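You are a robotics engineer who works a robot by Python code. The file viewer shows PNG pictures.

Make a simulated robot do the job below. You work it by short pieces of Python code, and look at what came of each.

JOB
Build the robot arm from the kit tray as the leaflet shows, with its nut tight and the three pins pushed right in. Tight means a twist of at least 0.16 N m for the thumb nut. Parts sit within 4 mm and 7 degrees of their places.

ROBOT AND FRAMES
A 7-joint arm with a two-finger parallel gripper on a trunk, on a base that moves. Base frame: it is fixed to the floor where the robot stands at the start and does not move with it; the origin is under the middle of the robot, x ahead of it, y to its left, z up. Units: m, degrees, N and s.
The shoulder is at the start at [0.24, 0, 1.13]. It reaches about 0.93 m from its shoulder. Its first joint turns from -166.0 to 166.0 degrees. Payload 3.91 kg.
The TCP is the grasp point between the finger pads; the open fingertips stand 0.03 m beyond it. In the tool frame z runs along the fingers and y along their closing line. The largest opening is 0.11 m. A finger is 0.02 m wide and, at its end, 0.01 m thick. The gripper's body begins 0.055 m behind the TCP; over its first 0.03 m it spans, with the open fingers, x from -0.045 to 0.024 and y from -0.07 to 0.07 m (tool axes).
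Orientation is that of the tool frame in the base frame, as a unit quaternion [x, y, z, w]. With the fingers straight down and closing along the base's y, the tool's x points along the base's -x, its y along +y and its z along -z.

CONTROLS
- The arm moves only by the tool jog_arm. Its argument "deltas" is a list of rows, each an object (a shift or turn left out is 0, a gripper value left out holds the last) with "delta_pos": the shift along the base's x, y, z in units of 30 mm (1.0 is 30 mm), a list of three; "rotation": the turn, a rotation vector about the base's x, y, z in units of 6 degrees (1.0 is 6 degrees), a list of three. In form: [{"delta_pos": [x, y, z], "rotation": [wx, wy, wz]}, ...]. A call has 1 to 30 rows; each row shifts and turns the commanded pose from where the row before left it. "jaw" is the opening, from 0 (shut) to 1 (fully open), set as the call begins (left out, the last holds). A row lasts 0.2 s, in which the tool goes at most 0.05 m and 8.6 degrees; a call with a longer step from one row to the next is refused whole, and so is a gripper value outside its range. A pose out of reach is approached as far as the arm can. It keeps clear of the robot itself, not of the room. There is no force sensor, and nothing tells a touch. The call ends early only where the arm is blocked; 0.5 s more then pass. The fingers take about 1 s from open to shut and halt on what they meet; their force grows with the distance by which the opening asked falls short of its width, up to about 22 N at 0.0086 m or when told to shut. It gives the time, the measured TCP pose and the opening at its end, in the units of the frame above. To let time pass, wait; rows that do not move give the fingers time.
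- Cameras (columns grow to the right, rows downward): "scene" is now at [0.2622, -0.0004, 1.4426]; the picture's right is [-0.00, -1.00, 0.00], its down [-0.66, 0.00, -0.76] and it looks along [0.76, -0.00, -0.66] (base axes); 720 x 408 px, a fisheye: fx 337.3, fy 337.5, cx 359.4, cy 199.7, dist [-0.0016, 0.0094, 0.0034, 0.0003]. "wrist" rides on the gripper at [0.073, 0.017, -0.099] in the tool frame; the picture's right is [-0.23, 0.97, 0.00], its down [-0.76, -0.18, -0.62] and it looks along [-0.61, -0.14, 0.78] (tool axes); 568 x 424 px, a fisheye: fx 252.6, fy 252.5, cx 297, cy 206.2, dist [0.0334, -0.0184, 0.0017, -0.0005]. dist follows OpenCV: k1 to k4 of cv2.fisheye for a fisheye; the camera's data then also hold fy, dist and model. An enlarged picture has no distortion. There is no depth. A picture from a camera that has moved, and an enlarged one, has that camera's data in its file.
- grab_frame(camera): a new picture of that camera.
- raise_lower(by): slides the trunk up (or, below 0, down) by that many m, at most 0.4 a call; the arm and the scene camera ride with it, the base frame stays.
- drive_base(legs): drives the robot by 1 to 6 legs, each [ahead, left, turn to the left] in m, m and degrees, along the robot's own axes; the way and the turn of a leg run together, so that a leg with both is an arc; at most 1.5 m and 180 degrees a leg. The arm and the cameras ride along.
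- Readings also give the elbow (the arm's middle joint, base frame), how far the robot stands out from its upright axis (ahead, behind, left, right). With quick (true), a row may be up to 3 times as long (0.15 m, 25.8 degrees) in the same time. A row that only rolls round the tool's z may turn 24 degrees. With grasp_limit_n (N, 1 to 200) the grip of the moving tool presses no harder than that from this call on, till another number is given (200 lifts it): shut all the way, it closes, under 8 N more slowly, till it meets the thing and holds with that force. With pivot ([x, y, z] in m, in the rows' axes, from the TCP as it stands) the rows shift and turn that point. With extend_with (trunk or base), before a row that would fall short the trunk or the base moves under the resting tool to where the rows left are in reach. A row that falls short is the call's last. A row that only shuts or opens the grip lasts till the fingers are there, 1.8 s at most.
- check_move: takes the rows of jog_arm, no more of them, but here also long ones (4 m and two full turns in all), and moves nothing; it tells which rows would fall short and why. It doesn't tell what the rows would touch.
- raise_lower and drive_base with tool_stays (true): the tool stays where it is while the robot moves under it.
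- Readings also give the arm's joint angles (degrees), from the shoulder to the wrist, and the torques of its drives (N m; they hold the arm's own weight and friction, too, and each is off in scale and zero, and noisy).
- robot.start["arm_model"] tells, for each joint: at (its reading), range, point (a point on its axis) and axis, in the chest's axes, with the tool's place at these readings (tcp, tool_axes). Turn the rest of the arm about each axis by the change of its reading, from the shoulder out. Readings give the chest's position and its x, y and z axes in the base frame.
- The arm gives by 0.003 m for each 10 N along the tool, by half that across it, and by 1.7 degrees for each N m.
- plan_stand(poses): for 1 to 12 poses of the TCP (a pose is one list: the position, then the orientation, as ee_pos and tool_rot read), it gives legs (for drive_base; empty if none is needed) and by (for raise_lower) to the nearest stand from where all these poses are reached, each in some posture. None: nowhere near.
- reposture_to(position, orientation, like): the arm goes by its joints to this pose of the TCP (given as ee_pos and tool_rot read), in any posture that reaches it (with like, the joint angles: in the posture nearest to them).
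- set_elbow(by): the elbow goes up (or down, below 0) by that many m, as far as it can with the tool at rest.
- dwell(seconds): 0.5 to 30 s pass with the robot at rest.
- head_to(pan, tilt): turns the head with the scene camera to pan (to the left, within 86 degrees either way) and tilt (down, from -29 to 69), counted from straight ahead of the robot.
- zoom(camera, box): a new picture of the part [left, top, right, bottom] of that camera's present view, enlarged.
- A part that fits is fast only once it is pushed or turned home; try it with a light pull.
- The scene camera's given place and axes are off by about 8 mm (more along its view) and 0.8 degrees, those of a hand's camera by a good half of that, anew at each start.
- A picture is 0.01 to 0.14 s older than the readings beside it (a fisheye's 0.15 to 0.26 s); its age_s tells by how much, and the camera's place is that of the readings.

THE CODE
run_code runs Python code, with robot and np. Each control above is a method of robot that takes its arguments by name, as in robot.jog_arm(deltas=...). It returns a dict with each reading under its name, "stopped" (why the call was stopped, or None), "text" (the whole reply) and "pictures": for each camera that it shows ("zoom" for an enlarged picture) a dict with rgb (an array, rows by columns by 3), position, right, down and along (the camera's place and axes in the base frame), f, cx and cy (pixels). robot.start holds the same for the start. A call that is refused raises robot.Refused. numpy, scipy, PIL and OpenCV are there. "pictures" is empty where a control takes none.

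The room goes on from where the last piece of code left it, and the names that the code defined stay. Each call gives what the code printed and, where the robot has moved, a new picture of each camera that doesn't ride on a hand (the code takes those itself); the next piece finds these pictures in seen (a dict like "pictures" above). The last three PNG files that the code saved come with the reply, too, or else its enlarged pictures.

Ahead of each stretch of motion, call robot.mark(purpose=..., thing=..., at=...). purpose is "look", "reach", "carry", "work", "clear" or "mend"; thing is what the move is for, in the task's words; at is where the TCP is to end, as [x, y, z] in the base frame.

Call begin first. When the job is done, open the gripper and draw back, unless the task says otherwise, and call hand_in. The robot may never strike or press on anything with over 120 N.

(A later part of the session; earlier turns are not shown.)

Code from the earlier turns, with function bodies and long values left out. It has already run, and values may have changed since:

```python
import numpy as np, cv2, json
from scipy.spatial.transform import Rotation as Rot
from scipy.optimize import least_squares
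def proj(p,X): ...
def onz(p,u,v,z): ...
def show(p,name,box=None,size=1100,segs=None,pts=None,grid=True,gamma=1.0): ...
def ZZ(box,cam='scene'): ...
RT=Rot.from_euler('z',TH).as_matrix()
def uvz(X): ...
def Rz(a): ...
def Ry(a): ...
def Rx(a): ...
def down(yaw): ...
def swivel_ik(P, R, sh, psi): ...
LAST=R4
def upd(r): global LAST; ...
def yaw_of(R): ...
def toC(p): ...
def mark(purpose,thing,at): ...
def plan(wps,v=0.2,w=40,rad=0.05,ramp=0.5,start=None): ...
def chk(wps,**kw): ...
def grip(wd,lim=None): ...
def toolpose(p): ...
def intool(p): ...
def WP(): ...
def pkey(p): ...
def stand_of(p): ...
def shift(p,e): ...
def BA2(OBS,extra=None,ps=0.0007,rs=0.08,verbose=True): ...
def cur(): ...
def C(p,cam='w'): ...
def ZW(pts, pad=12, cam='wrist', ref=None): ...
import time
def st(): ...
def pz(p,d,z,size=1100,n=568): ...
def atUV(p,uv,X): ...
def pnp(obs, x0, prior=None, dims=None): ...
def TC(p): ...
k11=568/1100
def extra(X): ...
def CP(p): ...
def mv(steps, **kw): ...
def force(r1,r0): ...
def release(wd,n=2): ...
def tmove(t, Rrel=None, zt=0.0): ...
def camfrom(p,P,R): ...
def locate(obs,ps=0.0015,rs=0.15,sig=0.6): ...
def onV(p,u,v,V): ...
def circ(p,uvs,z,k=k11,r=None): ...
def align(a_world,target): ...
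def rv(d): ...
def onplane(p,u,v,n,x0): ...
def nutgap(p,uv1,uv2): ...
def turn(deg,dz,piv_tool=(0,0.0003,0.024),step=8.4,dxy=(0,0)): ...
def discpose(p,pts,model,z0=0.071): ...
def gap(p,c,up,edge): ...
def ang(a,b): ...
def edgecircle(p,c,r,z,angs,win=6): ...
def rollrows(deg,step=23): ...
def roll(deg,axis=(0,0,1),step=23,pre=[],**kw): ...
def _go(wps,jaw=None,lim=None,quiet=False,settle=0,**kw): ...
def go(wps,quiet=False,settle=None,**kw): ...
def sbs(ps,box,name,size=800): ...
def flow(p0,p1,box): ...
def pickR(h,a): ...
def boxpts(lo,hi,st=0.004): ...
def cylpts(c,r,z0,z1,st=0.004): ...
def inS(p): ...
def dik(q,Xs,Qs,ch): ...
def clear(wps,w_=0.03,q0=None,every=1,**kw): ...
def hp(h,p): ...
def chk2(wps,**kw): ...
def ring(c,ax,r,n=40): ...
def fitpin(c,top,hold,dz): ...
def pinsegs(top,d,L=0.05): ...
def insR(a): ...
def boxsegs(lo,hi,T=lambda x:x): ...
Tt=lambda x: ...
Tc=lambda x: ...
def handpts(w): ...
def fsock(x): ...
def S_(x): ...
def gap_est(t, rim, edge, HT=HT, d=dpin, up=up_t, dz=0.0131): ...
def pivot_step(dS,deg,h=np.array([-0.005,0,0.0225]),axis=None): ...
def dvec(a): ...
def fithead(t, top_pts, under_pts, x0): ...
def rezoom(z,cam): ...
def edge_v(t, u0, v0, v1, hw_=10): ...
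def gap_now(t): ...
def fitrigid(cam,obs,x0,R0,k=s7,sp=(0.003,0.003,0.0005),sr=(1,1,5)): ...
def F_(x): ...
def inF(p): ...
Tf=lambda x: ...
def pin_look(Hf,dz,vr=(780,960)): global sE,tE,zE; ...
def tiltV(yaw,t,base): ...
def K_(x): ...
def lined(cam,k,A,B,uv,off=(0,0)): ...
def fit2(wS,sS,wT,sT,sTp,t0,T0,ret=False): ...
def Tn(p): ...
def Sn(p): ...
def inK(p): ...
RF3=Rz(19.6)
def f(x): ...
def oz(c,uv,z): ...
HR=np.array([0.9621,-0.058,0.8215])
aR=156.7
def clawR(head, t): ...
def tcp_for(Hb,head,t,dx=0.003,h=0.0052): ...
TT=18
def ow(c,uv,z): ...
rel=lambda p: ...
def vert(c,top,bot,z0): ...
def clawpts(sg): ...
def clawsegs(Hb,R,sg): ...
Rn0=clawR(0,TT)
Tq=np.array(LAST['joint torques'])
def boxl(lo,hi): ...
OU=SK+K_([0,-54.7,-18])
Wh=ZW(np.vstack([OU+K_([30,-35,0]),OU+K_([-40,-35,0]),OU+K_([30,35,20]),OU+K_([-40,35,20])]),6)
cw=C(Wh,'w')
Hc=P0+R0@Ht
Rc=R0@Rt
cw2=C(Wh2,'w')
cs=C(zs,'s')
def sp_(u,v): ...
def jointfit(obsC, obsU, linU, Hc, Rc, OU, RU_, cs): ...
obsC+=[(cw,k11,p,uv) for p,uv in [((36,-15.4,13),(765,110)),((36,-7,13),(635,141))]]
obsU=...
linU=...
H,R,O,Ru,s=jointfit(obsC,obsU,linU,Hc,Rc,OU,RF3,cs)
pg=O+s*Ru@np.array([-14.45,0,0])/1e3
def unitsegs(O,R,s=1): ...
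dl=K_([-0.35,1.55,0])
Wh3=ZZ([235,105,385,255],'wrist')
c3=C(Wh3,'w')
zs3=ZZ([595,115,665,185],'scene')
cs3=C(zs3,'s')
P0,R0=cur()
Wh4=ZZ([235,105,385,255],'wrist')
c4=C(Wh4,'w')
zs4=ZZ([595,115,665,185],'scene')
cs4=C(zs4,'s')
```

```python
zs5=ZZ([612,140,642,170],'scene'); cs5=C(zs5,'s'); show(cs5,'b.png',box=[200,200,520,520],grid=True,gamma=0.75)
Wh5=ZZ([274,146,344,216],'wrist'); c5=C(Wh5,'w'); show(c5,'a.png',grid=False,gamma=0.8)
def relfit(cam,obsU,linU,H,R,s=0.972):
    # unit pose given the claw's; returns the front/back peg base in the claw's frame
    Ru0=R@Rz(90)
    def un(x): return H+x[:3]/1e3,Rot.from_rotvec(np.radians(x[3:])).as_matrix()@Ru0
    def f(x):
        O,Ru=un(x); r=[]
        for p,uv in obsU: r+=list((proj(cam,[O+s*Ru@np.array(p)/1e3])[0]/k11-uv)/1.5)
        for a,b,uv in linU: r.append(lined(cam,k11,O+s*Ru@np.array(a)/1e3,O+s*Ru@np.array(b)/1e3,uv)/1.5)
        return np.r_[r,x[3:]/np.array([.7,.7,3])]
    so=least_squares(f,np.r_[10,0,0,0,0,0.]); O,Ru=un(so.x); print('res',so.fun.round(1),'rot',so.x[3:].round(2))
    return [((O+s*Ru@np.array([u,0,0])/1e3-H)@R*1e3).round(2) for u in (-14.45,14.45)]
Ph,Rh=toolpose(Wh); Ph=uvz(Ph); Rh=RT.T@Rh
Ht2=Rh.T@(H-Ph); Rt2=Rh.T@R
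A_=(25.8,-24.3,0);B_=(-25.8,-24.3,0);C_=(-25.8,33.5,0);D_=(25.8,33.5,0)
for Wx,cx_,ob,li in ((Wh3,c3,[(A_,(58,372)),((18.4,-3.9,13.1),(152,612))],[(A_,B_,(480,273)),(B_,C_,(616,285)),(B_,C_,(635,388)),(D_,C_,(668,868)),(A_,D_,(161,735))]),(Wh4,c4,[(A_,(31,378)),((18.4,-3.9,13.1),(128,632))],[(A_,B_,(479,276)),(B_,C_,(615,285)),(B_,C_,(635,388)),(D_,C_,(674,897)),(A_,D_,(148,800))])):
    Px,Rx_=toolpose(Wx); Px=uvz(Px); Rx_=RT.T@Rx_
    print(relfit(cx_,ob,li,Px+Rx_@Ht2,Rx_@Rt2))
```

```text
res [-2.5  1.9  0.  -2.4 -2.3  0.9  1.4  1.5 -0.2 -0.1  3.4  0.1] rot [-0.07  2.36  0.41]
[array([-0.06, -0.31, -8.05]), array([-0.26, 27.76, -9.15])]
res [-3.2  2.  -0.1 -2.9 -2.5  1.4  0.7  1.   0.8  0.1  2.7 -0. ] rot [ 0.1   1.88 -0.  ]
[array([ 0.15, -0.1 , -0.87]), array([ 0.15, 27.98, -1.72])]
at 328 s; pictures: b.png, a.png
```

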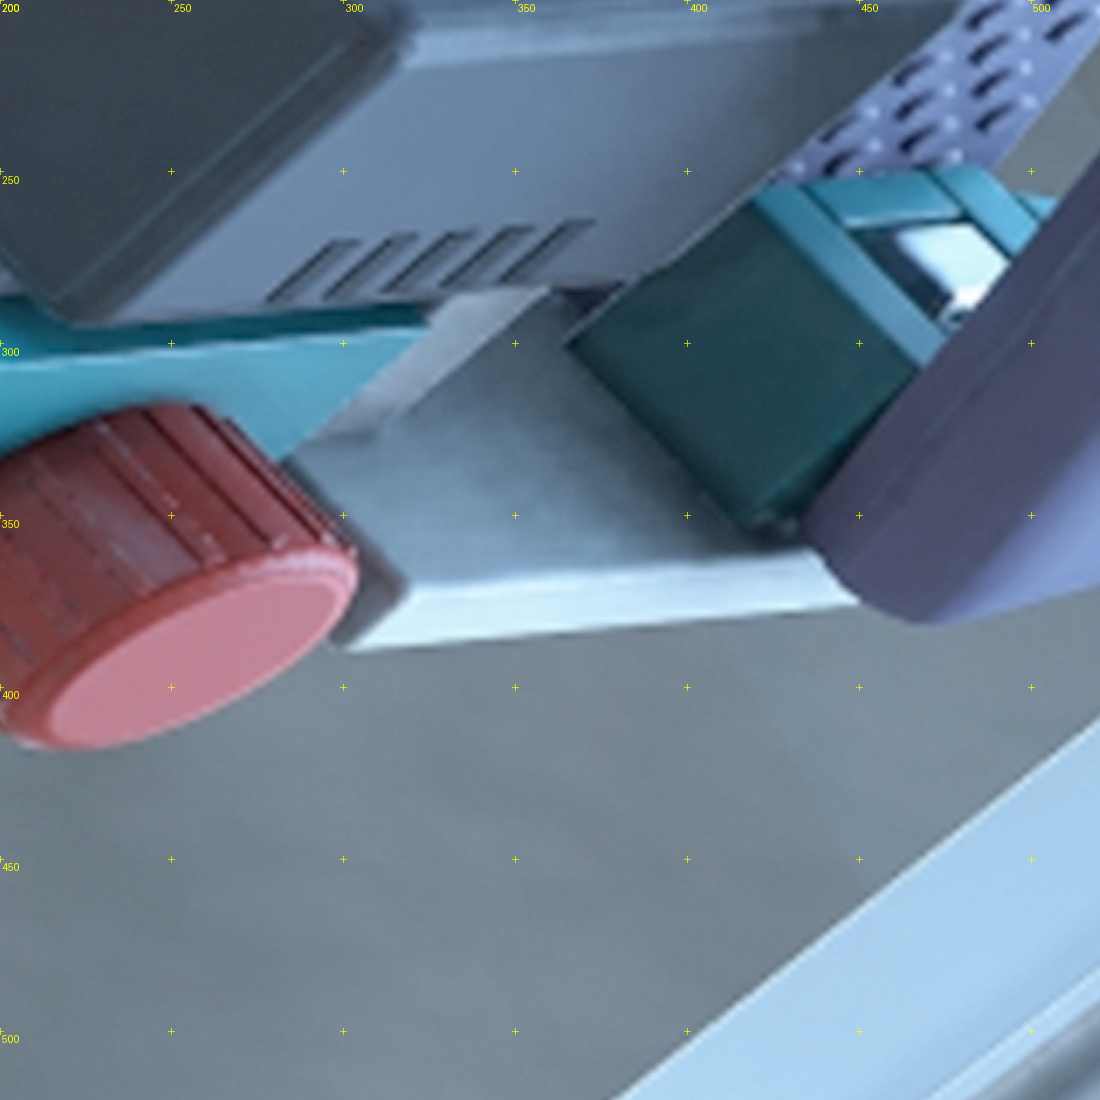

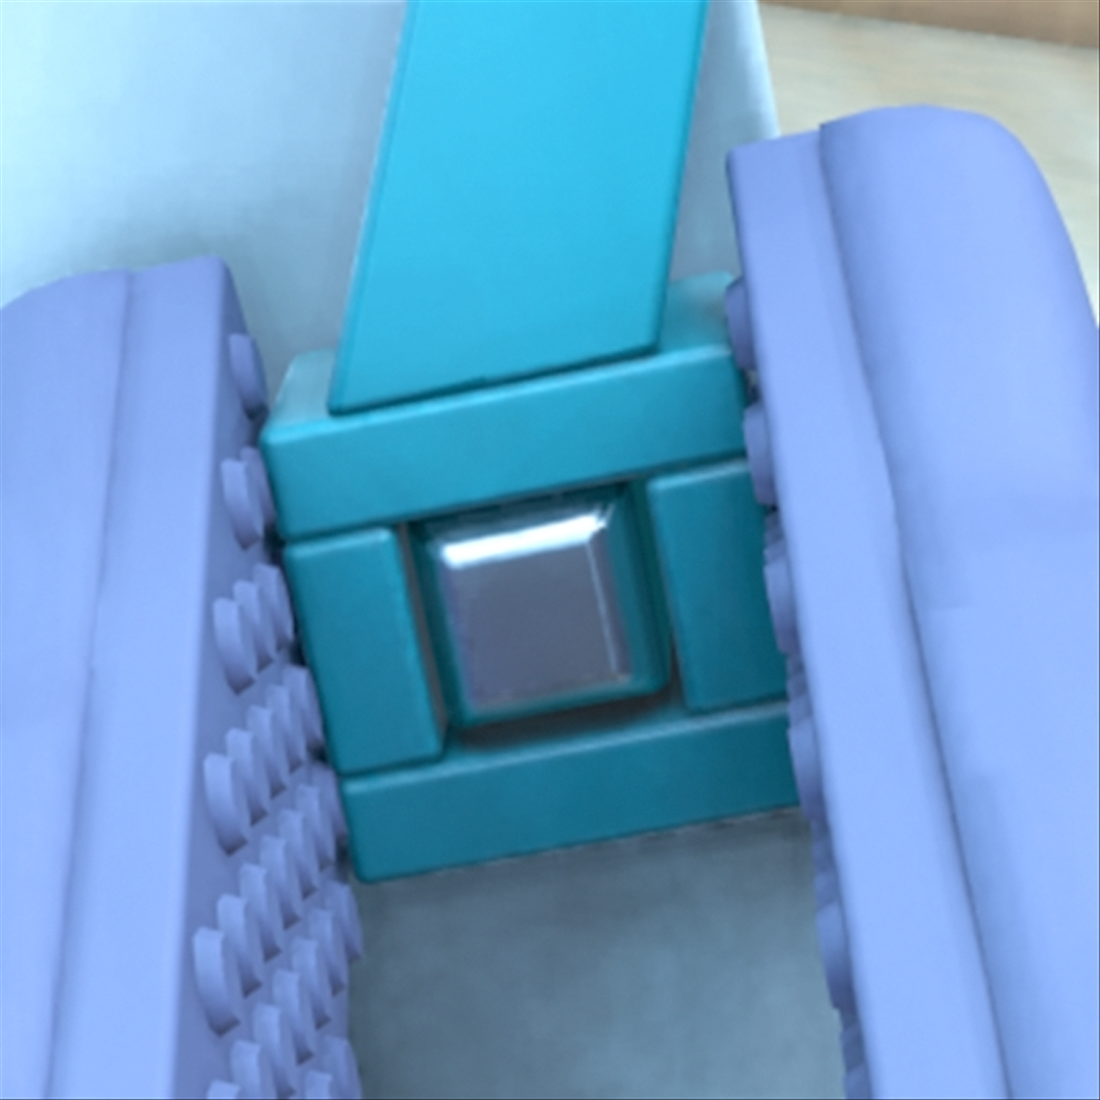

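```python
mv([([0,0,-0.0012],None)],v=0.006)
print(force(LAST,Tq))
Wh6=ZZ([235,105,385,255],'wrist'); c6=C(Wh6,'w'); Wh7=ZZ([274,146,344,216],'wrist'); c7=C(Wh7,'w'); show(c7,'a.png',grid=False,gamma=0.8)
zs6=ZZ([595,115,665,185],'scene'); cs6=C(zs6,'s'); zs7=ZZ([612,140,642,170],'scene'); cs7=C(zs7,'s'); show(cs7,'b.png',box=[200,200,520,520],grid=True,gamma=0.75)
print('motor (scene)',flow(cs4,cs6,[160,255,300,360]),'hub(scene)',flow(cs5,cs7,[370,255,450,350]),'pin(scene)',flow(cs5,cs7,[200,320,340,420]))
print('back peg (wrist)',flow(c4,c6,[55,295,118,350]),'plate corner',flow(c4,c6,[5,175,60,230]),'claw',flow(c4,c6,[240,10,345,90]),'peg',flow(c5,c7,[222,262,335,372]))
```

```text
t 329.1 P [ 1.0974 -0.6329  1.0317] yaw 109.57 z-axis [ 0.117  -0.2992 -0.947 ] w 0.0164 stop None | read-pic mm [-0.1  2.8 -1.3] 
  q [14.5, 97.8, 94.6, 47.5, 78.9, 73.2, 8.8] elbow [ 0.8761 -0.2661  1.207 ] chestz 1.1606 tq [-1.38, 21.92, -5.31, -1.37, 0.0, -0.02, -0.01]
  NOTE ["joints allow a turn about the tool's z of: [160.0, -180.0]"]
  rows 3 err mm [-1.2 -1.1  0.9] deg [-0.02 -0.05  0.04]
[ 0.64 -1.63  3.15  0.16  0.1   0.02]
motor (scene) [0.4882 0.9932] hub(scene) [-0.6829  2.5946] pin(scene) [-0.0942  1.7267]
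back peg (wrist) [-0.0578 -0.2119] plate corner [0.1885 0.2097] claw [-0.0166 -0.015 ] peg [ 0.3463 -0.2266]
at 329 s; pictures: scene, a.png, b.png
```

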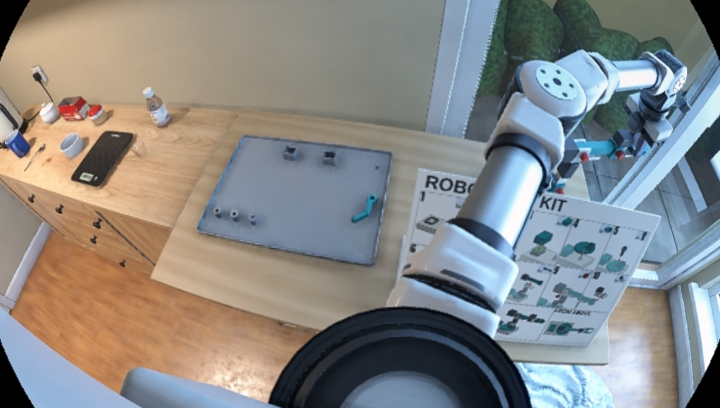

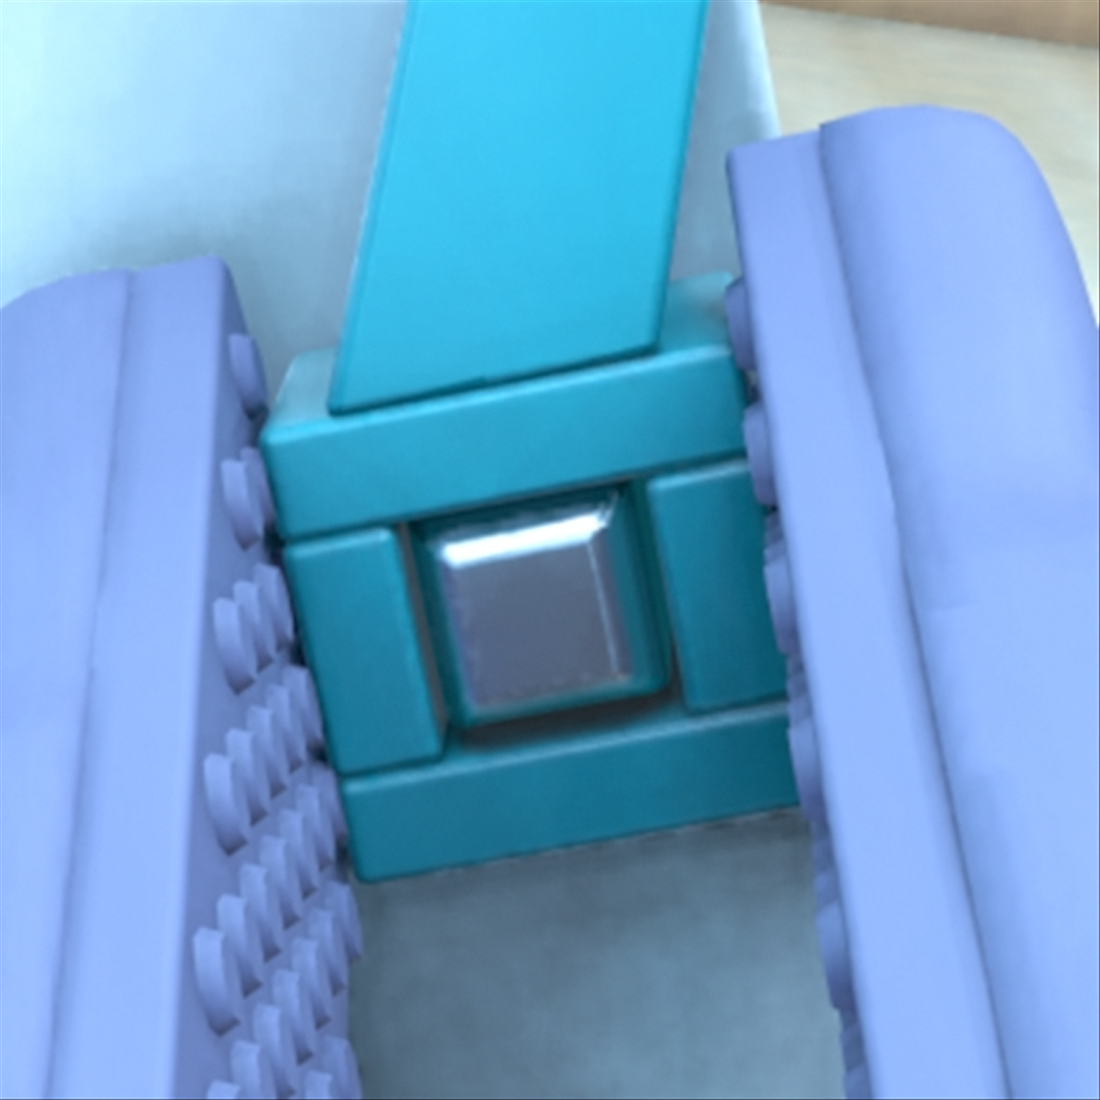

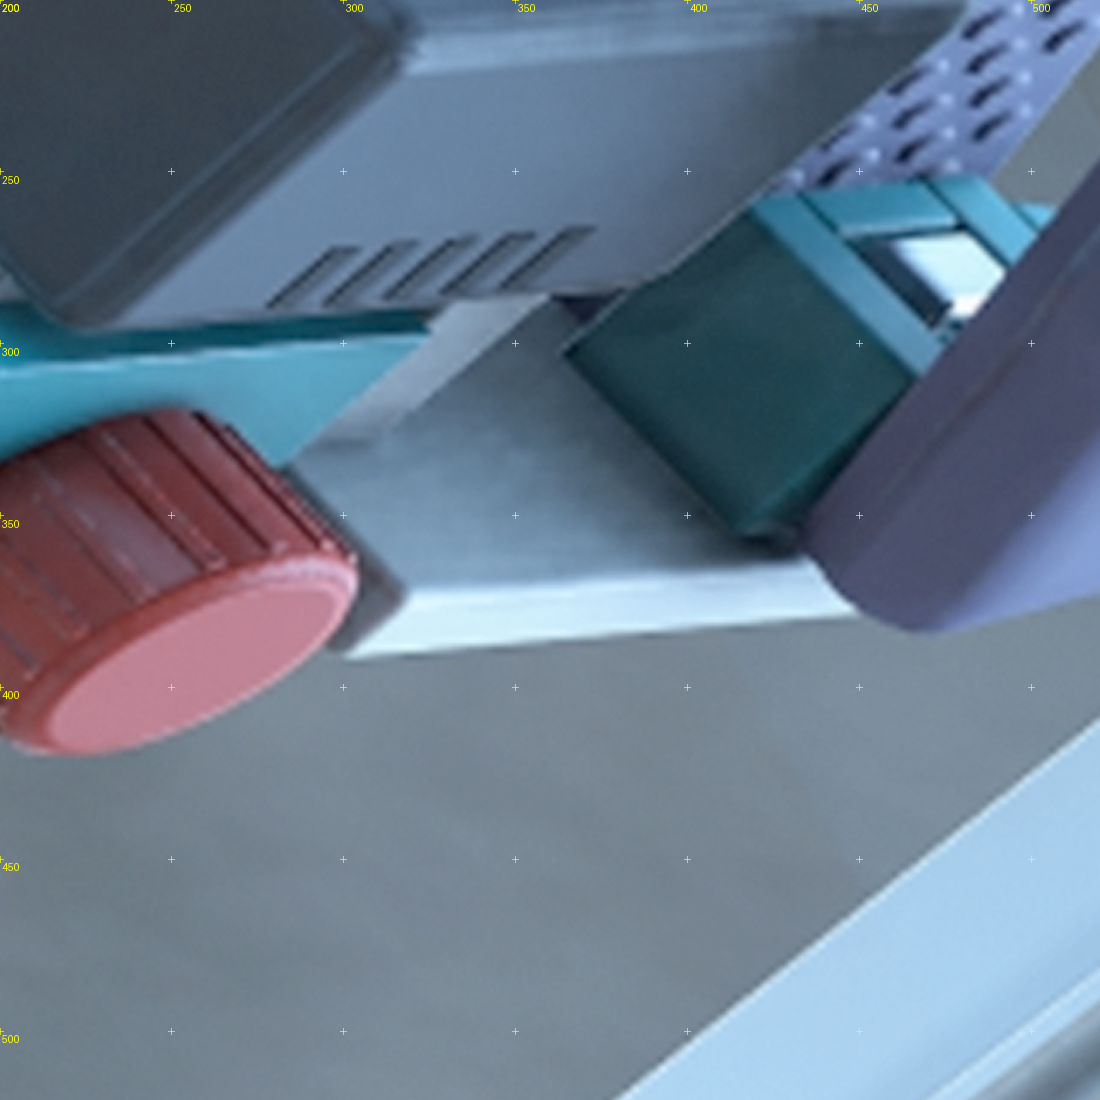

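```python
P0,R0=cur()
PgR,RgR=tcp_for(HR+[-0.001,0.0002,0.0005],aR,TT,dx=0.004,h=0.0058)
HELD=None
# heading goes -70 -> -203 (=157) so that the wrist joint stays within its range
wps=[(P0+K_([-2,2,70]),R0),(np.array([1.045,-0.40,1.11]),clawR(-100,12)),(np.array([1.01,-0.13,1.09]),clawR(-150,12)),(np.array([0.985,-0.04,0.98]),clawR(-190,16)),(PgR+[0,0,0.035],RgR)]
kw=dict(v=[0.12,0.24,0.24,0.2,0.15],rad=[0.025,0.12,0.10,0.05])
print(chk2(wps,**kw)); clear(wps,0.03,**kw)
```

```text
(24, 'every row is in reach')
0 [ 1.097 -0.633  1.032] [15. 98. 95. 47. 79. 74.  9.] E [ 0.87 -0.27  1.21] er0.000 [('fing-unit', 0), ('fing-beam', 26), ('box-unit', 29)]
1 [ 1.097 -0.633  1.036] [15. 98. 94. 46. 79. 74.  9.] E [ 0.87 -0.27  1.21] er0.000 [('fing-unit', 0), ('fing-beam', 28), ('box-unit', 34)]
2 [ 1.097 -0.633  1.051] [16. 99. 94. 46. 78. 75.  9.] E [ 0.87 -0.27  1.22] er0.000 [('fing-unit', 6), ('fing-beam', 32), ('fing-pin', 39)]
3 [ 1.096 -0.632  1.073] [ 16. 101.  93.  45.  77.  77.  10.] E [ 0.87 -0.28  1.23] er0.000 [('fing-unit', 19), ('fing-beam', 42), ('fing-pin', 50)]
4 [ 1.094 -0.626  1.095] [ 15. 103.  92.  46.  77.  79.   9.] E [ 0.87 -0.27  1.24] er0.000 [('fing-unit', 27), ('fing-beam', 56), ('fing-pin', 62)]
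5 [ 1.084 -0.581  1.104] [  6. 104.  90.  57.  75.  80.  13.] E [ 0.88 -0.22  1.25] er0.000 [('fing-unit', 32), ('fing-beam', 58), ('fing-pin', 62)]
6 [ 1.074 -0.535  1.105] [ -2. 104.  89.  66.  73.  82.  17.] E [ 0.89 -0.17  1.25] er0.000 [('fing-unit', 43), ('fing-beam', 64), ('fing-column', 74)]
7 [ 1.064 -0.488  1.107] [ -9. 105.  87.  74.  72.  83.  22.] E [ 0.89 -0.12  1.25] er0.000 [('fing-column', 62), ('fing-beam', 65), ('fing-unit', 74)]
8 [ 1.055 -0.441  1.107] [-16. 105.  85.  80.  70.  85.  29.] E [ 0.88 -0.08  1.25] er0.000 [('fing-beam', 56), ('fing-column', 64)]
9 [ 1.047 -0.395  1.107] [-22. 104.  84.  85.  69.  88.  36.] E [ 0.87 -0.04  1.25] er0.000 [('fing-beam', 56), ('fing-column', 76)]
10 [ 1.039 -0.35   1.105] [-28. 103.  82.  89.  68.  90.  45.] E [ 0.86 -0.01  1.25] er0.000 [('fing-beam', 62)]
11 [ 1.033 -0.305  1.103] [-34. 102.  80.  93.  68.  93.  56.] E [0.85 0.02 1.24] er0.000 [('fing-beam', 84)]
12 [ 1.027 -0.26   1.1  ] [-39. 100.  79.  95.  68.  96.  67.] E [0.83 0.05 1.23] er0.000 []
13 [ 1.021 -0.215  1.096] [-44.  99.  78.  96.  68.  99.  78.] E [0.82 0.08 1.22] er0.000 []
14 [ 1.015 -0.175  1.089] [-49.  97.  78.  98.  69. 101.  90.] E [0.8  0.1  1.21] er0.000 []
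15 [ 1.009 -0.14   1.077] [-52.  96.  78.  99.  70. 104. 101.] E [0.78 0.12 1.2 ] er0.000 []
16 [ 1.004 -0.113  1.061] [-55.  94.  79.  99.  72. 106. 111.] E [0.77 0.13 1.19] er0.000 []
17 [ 0.999 -0.091  1.042] [-56.  92.  80.  99.  75. 107. 121.] E [0.77 0.14 1.18] er0.000 []
18 [ 0.994 -0.072  1.019] [-58.  90.  82. 100.  77. 108. 131.] E [0.76 0.14 1.17] er0.000 []
19 [ 0.989 -0.057  0.996] [-59.  89.  84. 101.  80. 108. 141.] E [0.75 0.15 1.16] er0.000 []
20 [ 0.983 -0.049  0.97 ] [-60.  87.  87. 102.  84. 107. 148.] E [0.75 0.15 1.15] er0.000 []
21 [ 0.977 -0.049  0.941] [-61.  86.  90. 103.  87. 106. 152.] E [0.74 0.15 1.13] er0.000 [('fing-rim', 77)]
22 [ 0.971 -0.055  0.914] [-60.  84.  93. 104.  89. 105. 155.] E [0.75 0.15 1.12] er0.000 [('fing-rim', 50)]
23 [ 0.967 -0.059  0.897] [-60.  83.  95. 105.  91. 104. 157.] E [0.75 0.15 1.11] er0.000 [('fing-rim', 33)]
24 [ 0.966 -0.06   0.891] [-60.  83.  95. 105.  92. 104. 157.] E [0.75 0.15 1.11] er0.000 [('fing-rim', 27), ('box-rim', 97)]
at 329 s; pictures: scene
```

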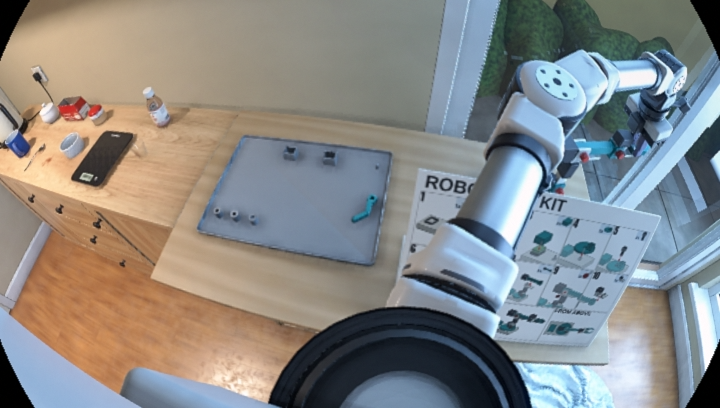

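```python
mark('clear','claw',P0+K_([-2,2,70]))
r=upd(robot.jog_arm(deltas=[{"delta_pos":[0,0,0.0028/0.03]},{},{}],jaw=0.022/0.11)); print(LAST['width'],force(LAST,Tq))
if LAST['width']<0.020: release(0.022,2); print(LAST['width'])
Wr=ZZ([235,45,405,215],'wrist'); show(C(Wr,'w'),'c.png',grid=False,gamma=0.9)
assert LAST['width']>0.020
mark('reach','claw',PgR)
go(wps,jaw=0.024,**kw)
WcR=ZW(np.vstack([HR+a@Rz(aR).T for a in clawpts(1)]+[HR+[0.01,-0.035,0]]),14); cw=C(WcR,'w'); show(cw,'a.png',grid=False,segs=clawsegs(HR,Rz(aR),1))
zs=ZZ([595,115,665,185],'scene'); csA=C(zs,'s'); show(csA,'b.png',grid=False)
```

```text
0.0222 [-0.32  0.88  1.14 -0.02 -0.    0.04]
t 335.3 P [ 0.9665 -0.0597  0.8925] yaw 336.71 z-axis [-0.277   0.1241 -0.9528] w 0.0244 stop None | read-pic mm [ 1.8 -1.  -1.3] 
  q [-58.9, 90.4, 100.9, 104.8, 85.7, 95.7, 157.2] elbow [0.7551 0.1458 1.1558] chestz 1.1595 tq [-0.45, 16.75, -8.2, -0.38, -0.21, 0.31, -0.06]
  NOTE ["joints allow a turn about the tool's z of: [10.0, -340.0]"]
  rows 24 err mm [0.5 0.2 1.2] deg [ 0.11 -0.41  0.01]
at 335 s; pictures: scene, c.png, a.png, b.png
```

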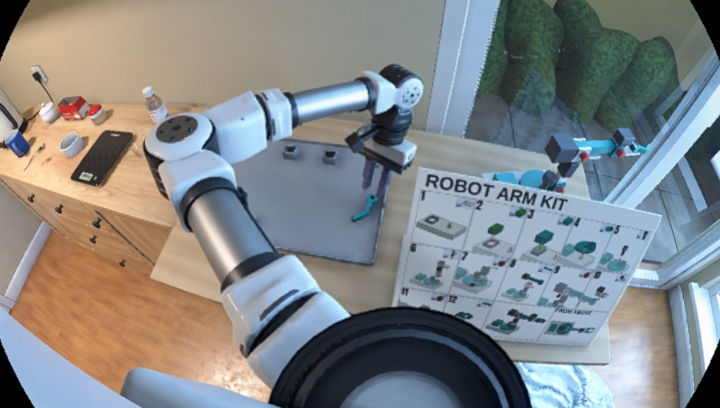

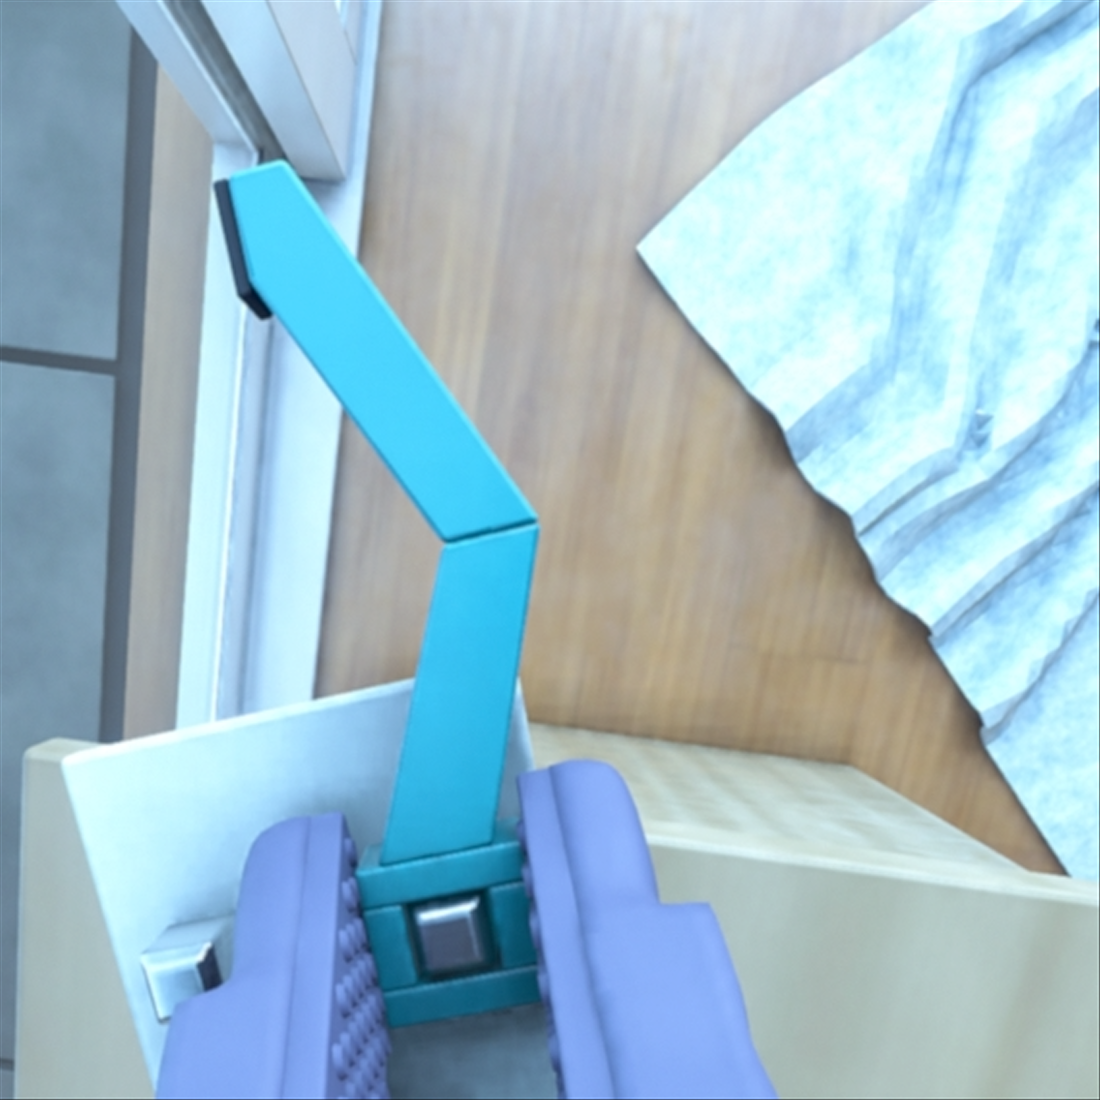

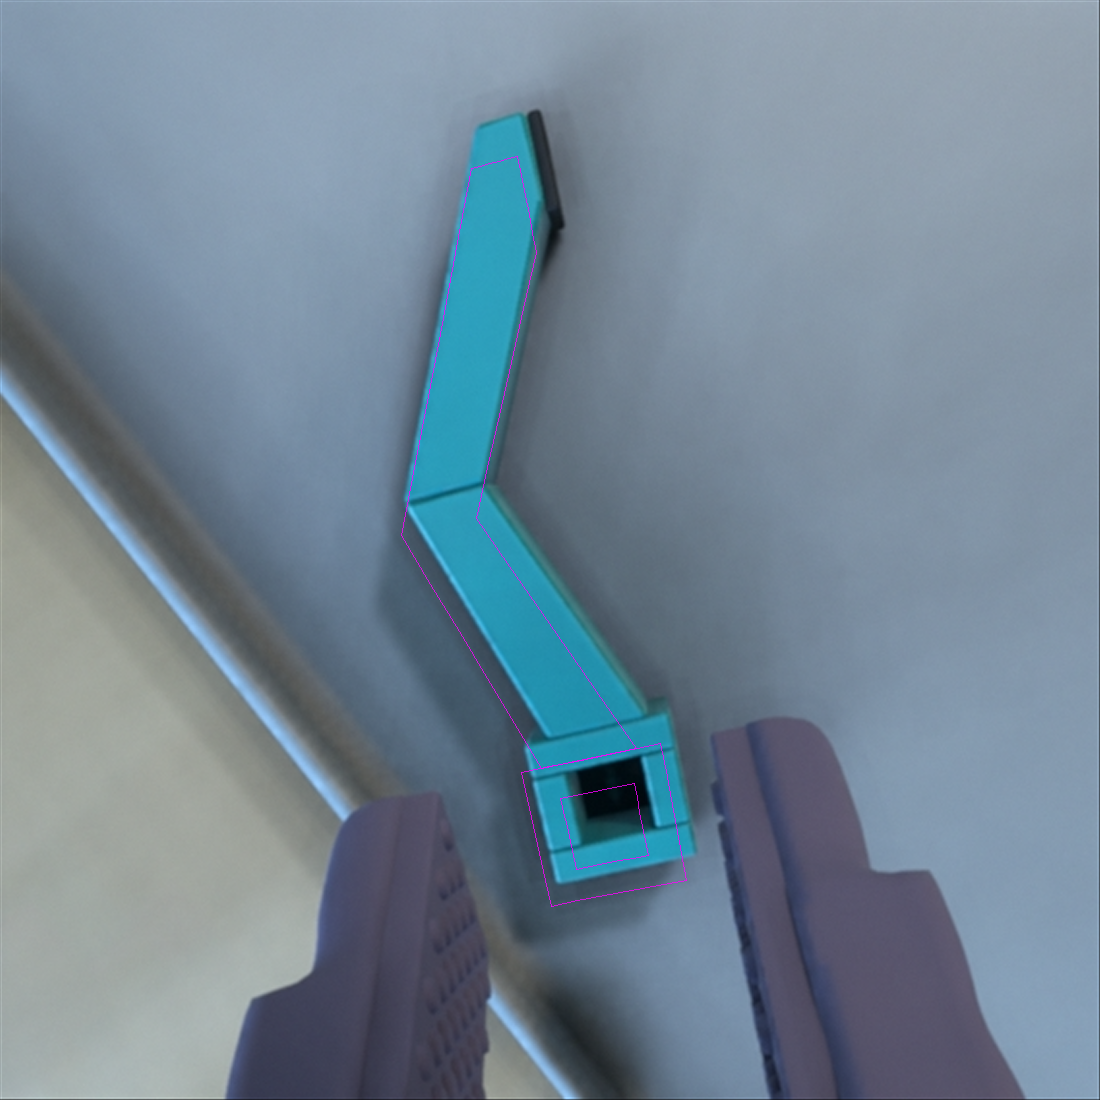

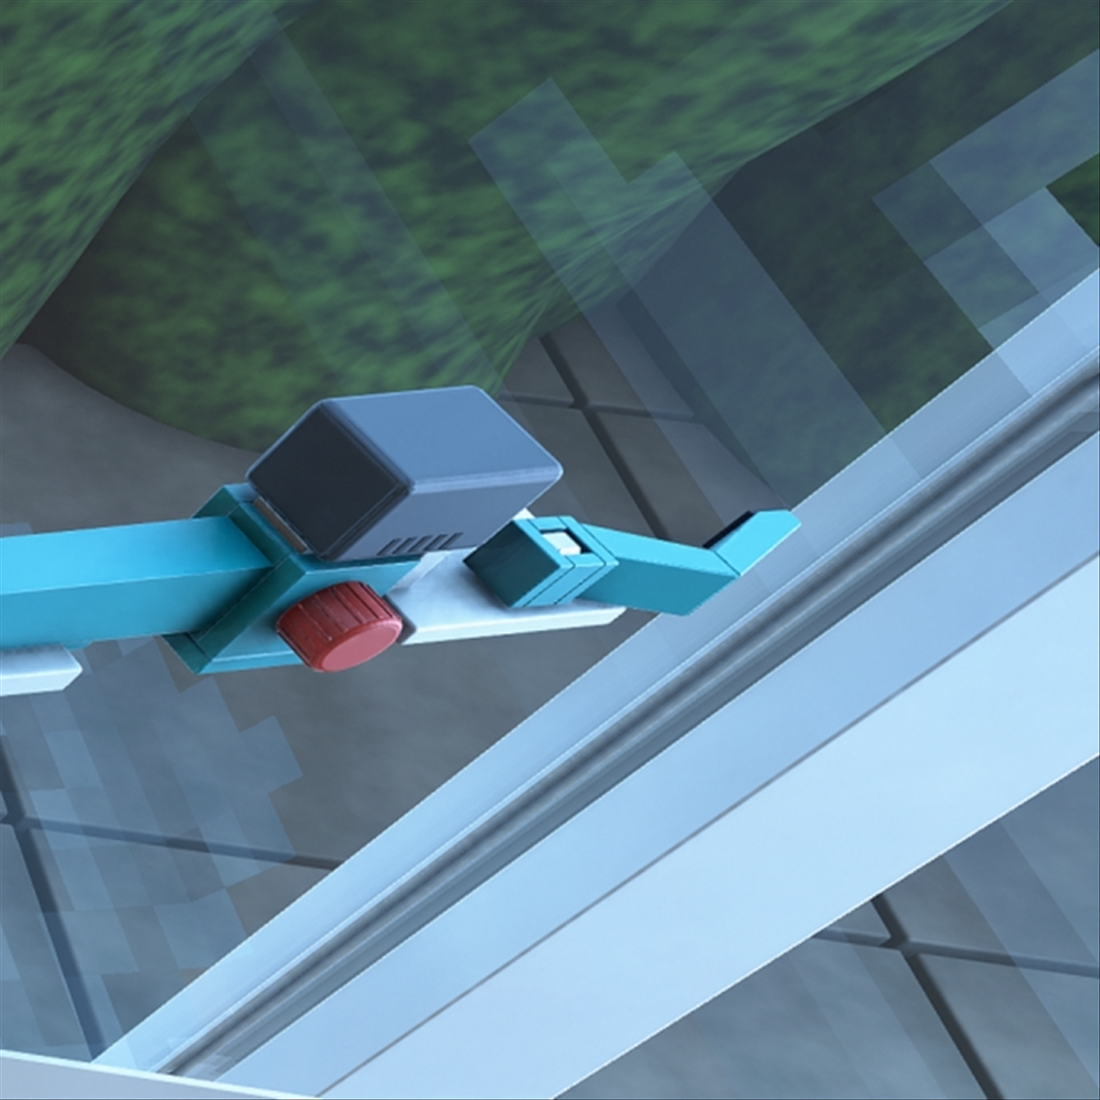

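```python
obs=[((-8.1,8.1,13),(558,883)),((-8.1,-8.1,13),(694,854)),((8.1,-8.1,13),(669,712)),((8.1,8.1,13),(526,742)),((36,15.4,13),(406,503)),((36,7,13),(487,483)),((68.2,0,13),(477,126)),((68.2,-4.8,13),(523,112)),((60,-4.8,13),(541,203))]
obs=[(np.array(p)/1e3,uv) for p,uv in obs]
Hf,Rf,dr,res=fitrigid(cw,obs,HR,Rz(aR),k=k11,sp=(0.005,0.005,0.005),sr=(0.3,0.3,5)); print(Hf,(Hf-HR)*1e3,dr,res)
for nm,z,pts in (('outer top',0.0105,((0,392),(345,815),(567,1098))),('inner top?',0.0105,((0,345),(372,800),(610,1098))),('foot?',0.0,((0,275),(430,790)))):
    print(nm,[(((onz(cw,u*k11,v*k11,Hf[2]+z)-Hf)@Rf*1e3).round(1)[:2], round(onz(cw,u*k11,v*k11,Hf[2]+z)[1],4)) for u,v in pts])
Wz=ZZ([250,160,350,260],'wrist'); cz=C(Wz,'w')
fs=[]
for sg in (1,-1):
    q=np.array([[-7.4,12.2*sg,10.5],[12.9,12.2*sg,10.5],[12.9,22.2*sg,10.5],[-7.4,22.2*sg,10.5]])/1e3@Rf.T+Hf
    fs+=[(q[i],q[(i+1)%4],(255,255,0,255)) for i in range(4)]
show(cz,'a.png',grid=False,segs=fs+clawsegs(Hf,Rf,1),gamma=0.8)
zs=ZZ([352,178,402,228],'scene'); show(C(zs,'s'),'b.png',grid=False,segs=fs)
```

```text
[ 0.9597 -0.0553  0.823 ] [-2.368   2.7349  1.462 ] [-0.0384 -0.1009  0.0877] [-0.1 -2.6  1.1 -0.6  0.4  1.8  2.1  1.7  0.  -1.5 -5.2  0.4 -0.2 -1.   1.2 -0.1  0.9  1.8]
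outer top [(array([56.4, 56.4]), np.float64(-0.0848)), (array([ 4. , 31.4]), np.float64(-0.0825)), (array([-36.4,  13.1]), np.float64(-0.0816))]
inner top? [(array([60.7, 54.8]), np.float64(-0.0816)), (array([ 5.1, 27.8]), np.float64(-0.0788)), (array([-37.4,   7.8]), np.float64(-0.0772))]
foot? [(array([69.3, 56.3]), np.float64(-0.0797)), (array([ 3.2, 22.7]), np.float64(-0.0748))]
at 335 s; pictures: a.png, b.png
```

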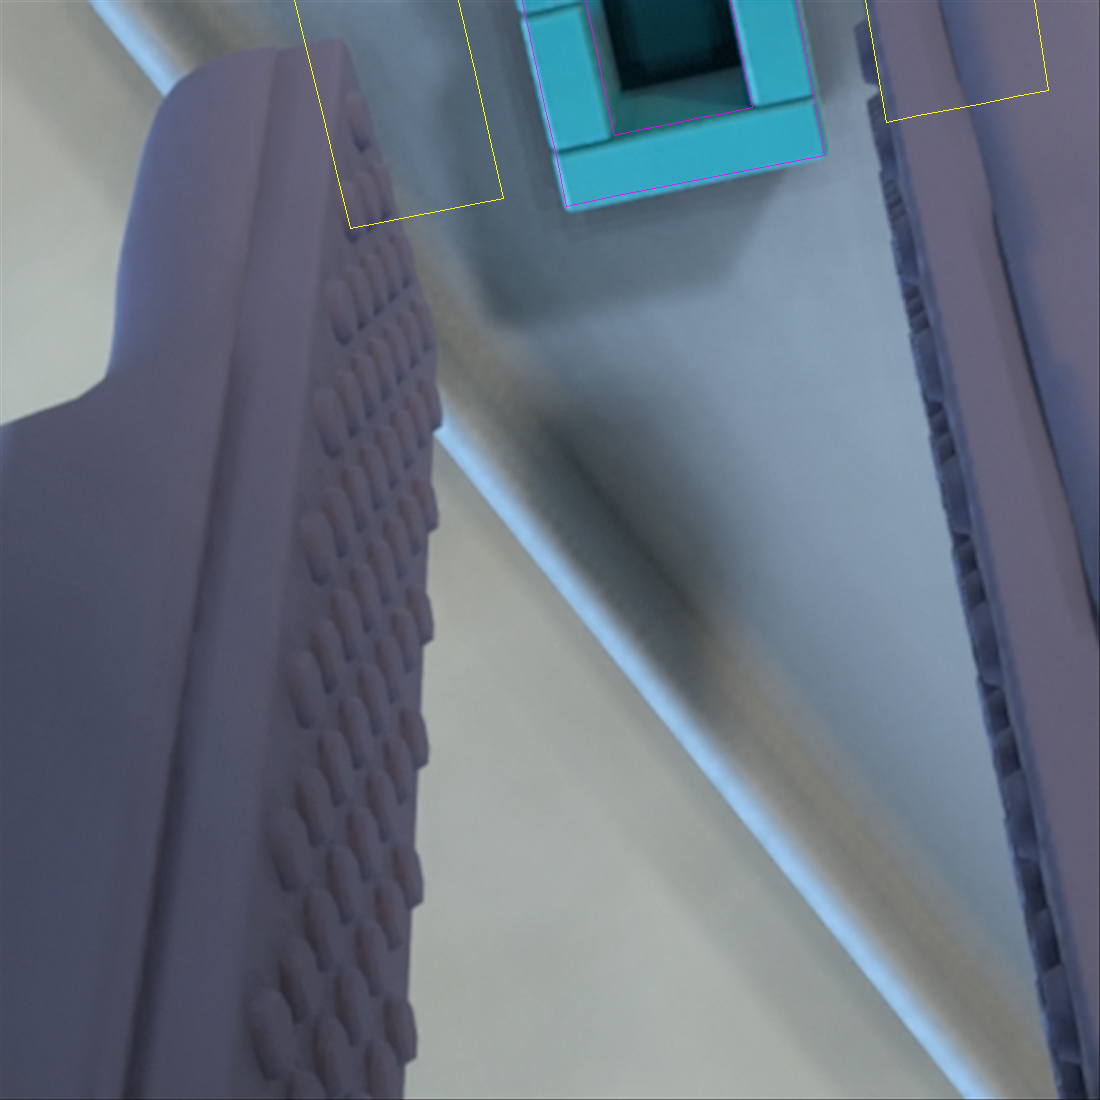

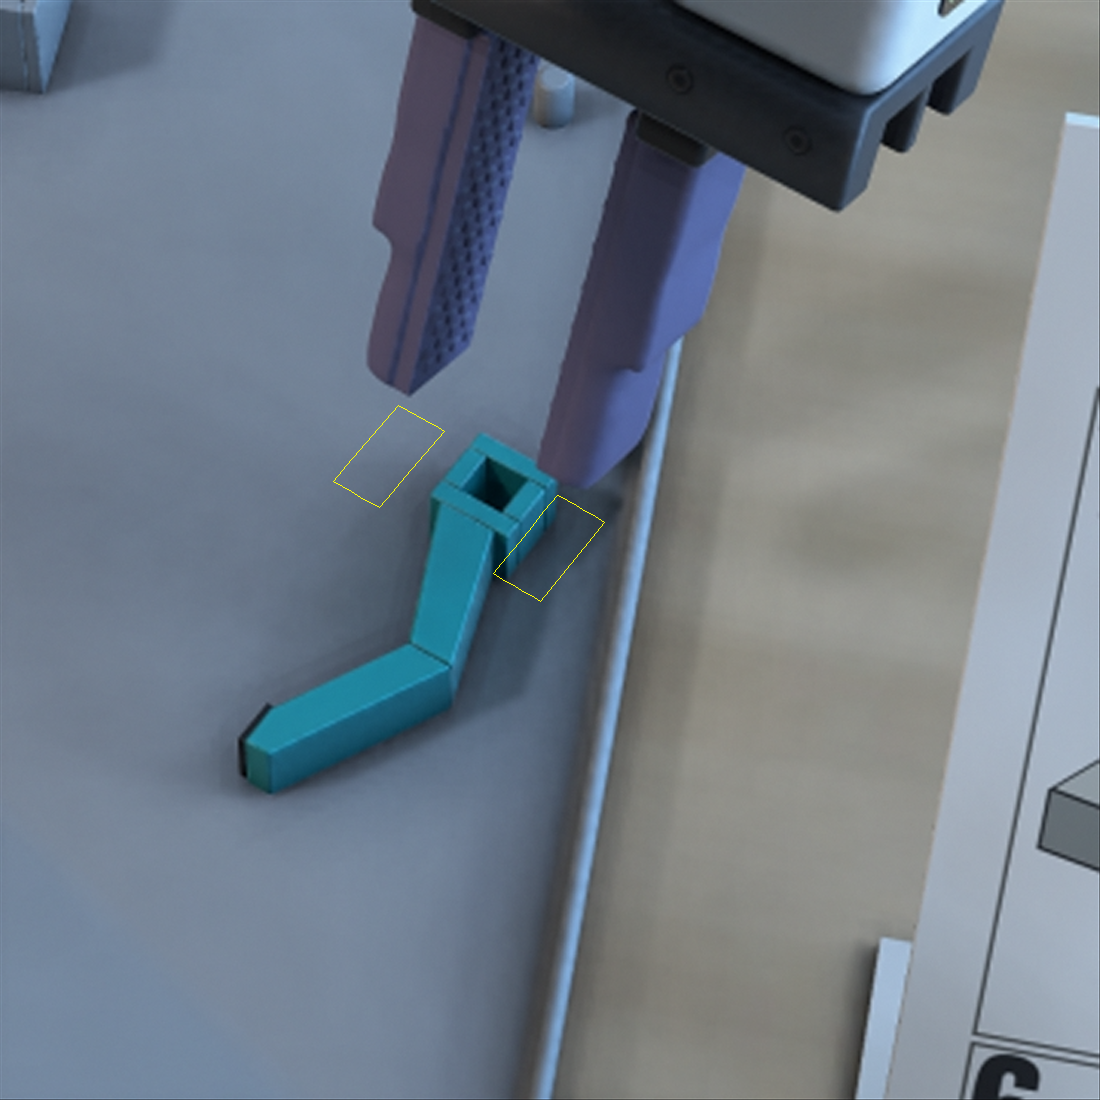

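```python
aR2=aR+0.09
Hb=Hf+[0,0,-0.0004]+Rz(aR2)@np.array([0,-0.0005,0])
PgR,RgR=tcp_for(Hb,aR2,TT,dx=0.004,h=0.0058)
P0,R0=cur(); print((PgR-P0)*1e3)
mark('reach','claw',PgR)
Tq=np.array(LAST['joint torques'])
go([(PgR+[0,0,0.016],RgR),(PgR,RgR)],v=[0.06,0.04],rad=0.006,jaw=0.021,settle=1,quiet=True)
print(LAST['width'],force(LAST,Tq))
grip(0.0,14); time.sleep(0.3)
WgR=ZW(np.vstack([Hb+a@Rz(aR2).T for a in clawpts(1)]),14); ct=TC(WgR)
Hn=Rn0.T@(-tcp_for(np.zeros(3),0,TT,dx=0.004,h=0.0058)[0])
show(ct,'b.png',grid=False,segs=clawsegs(Hn,Rn0.T,1),gamma=0.8)
```

```text
[ -1.6998   2.7922 -35.6524]
0.0211 [ 2.35 -1.13  1.5   0.03  0.4   0.14]
t 338.0 P [ 0.9639 -0.0568  0.8562] yaw 336.78 z-axis [-0.283   0.1214 -0.9514] w 0.0164 stop None | read-pic mm [ 0.3  0.6 -1.1] 
  q [-58.7, 87.9, 104.3, 103.6, 88.6, 93.3, 157.9] elbow [0.7536 0.1451 1.1377] chestz 1.1596 tq [-0.48, 15.71, -7.05, -0.09, -0.11, 0.11, -0.01]
  NOTE ["joints allow a turn about the tool's z of: [10.0, -330.0]"]
at 338 s; pictures: scene, b.png
```

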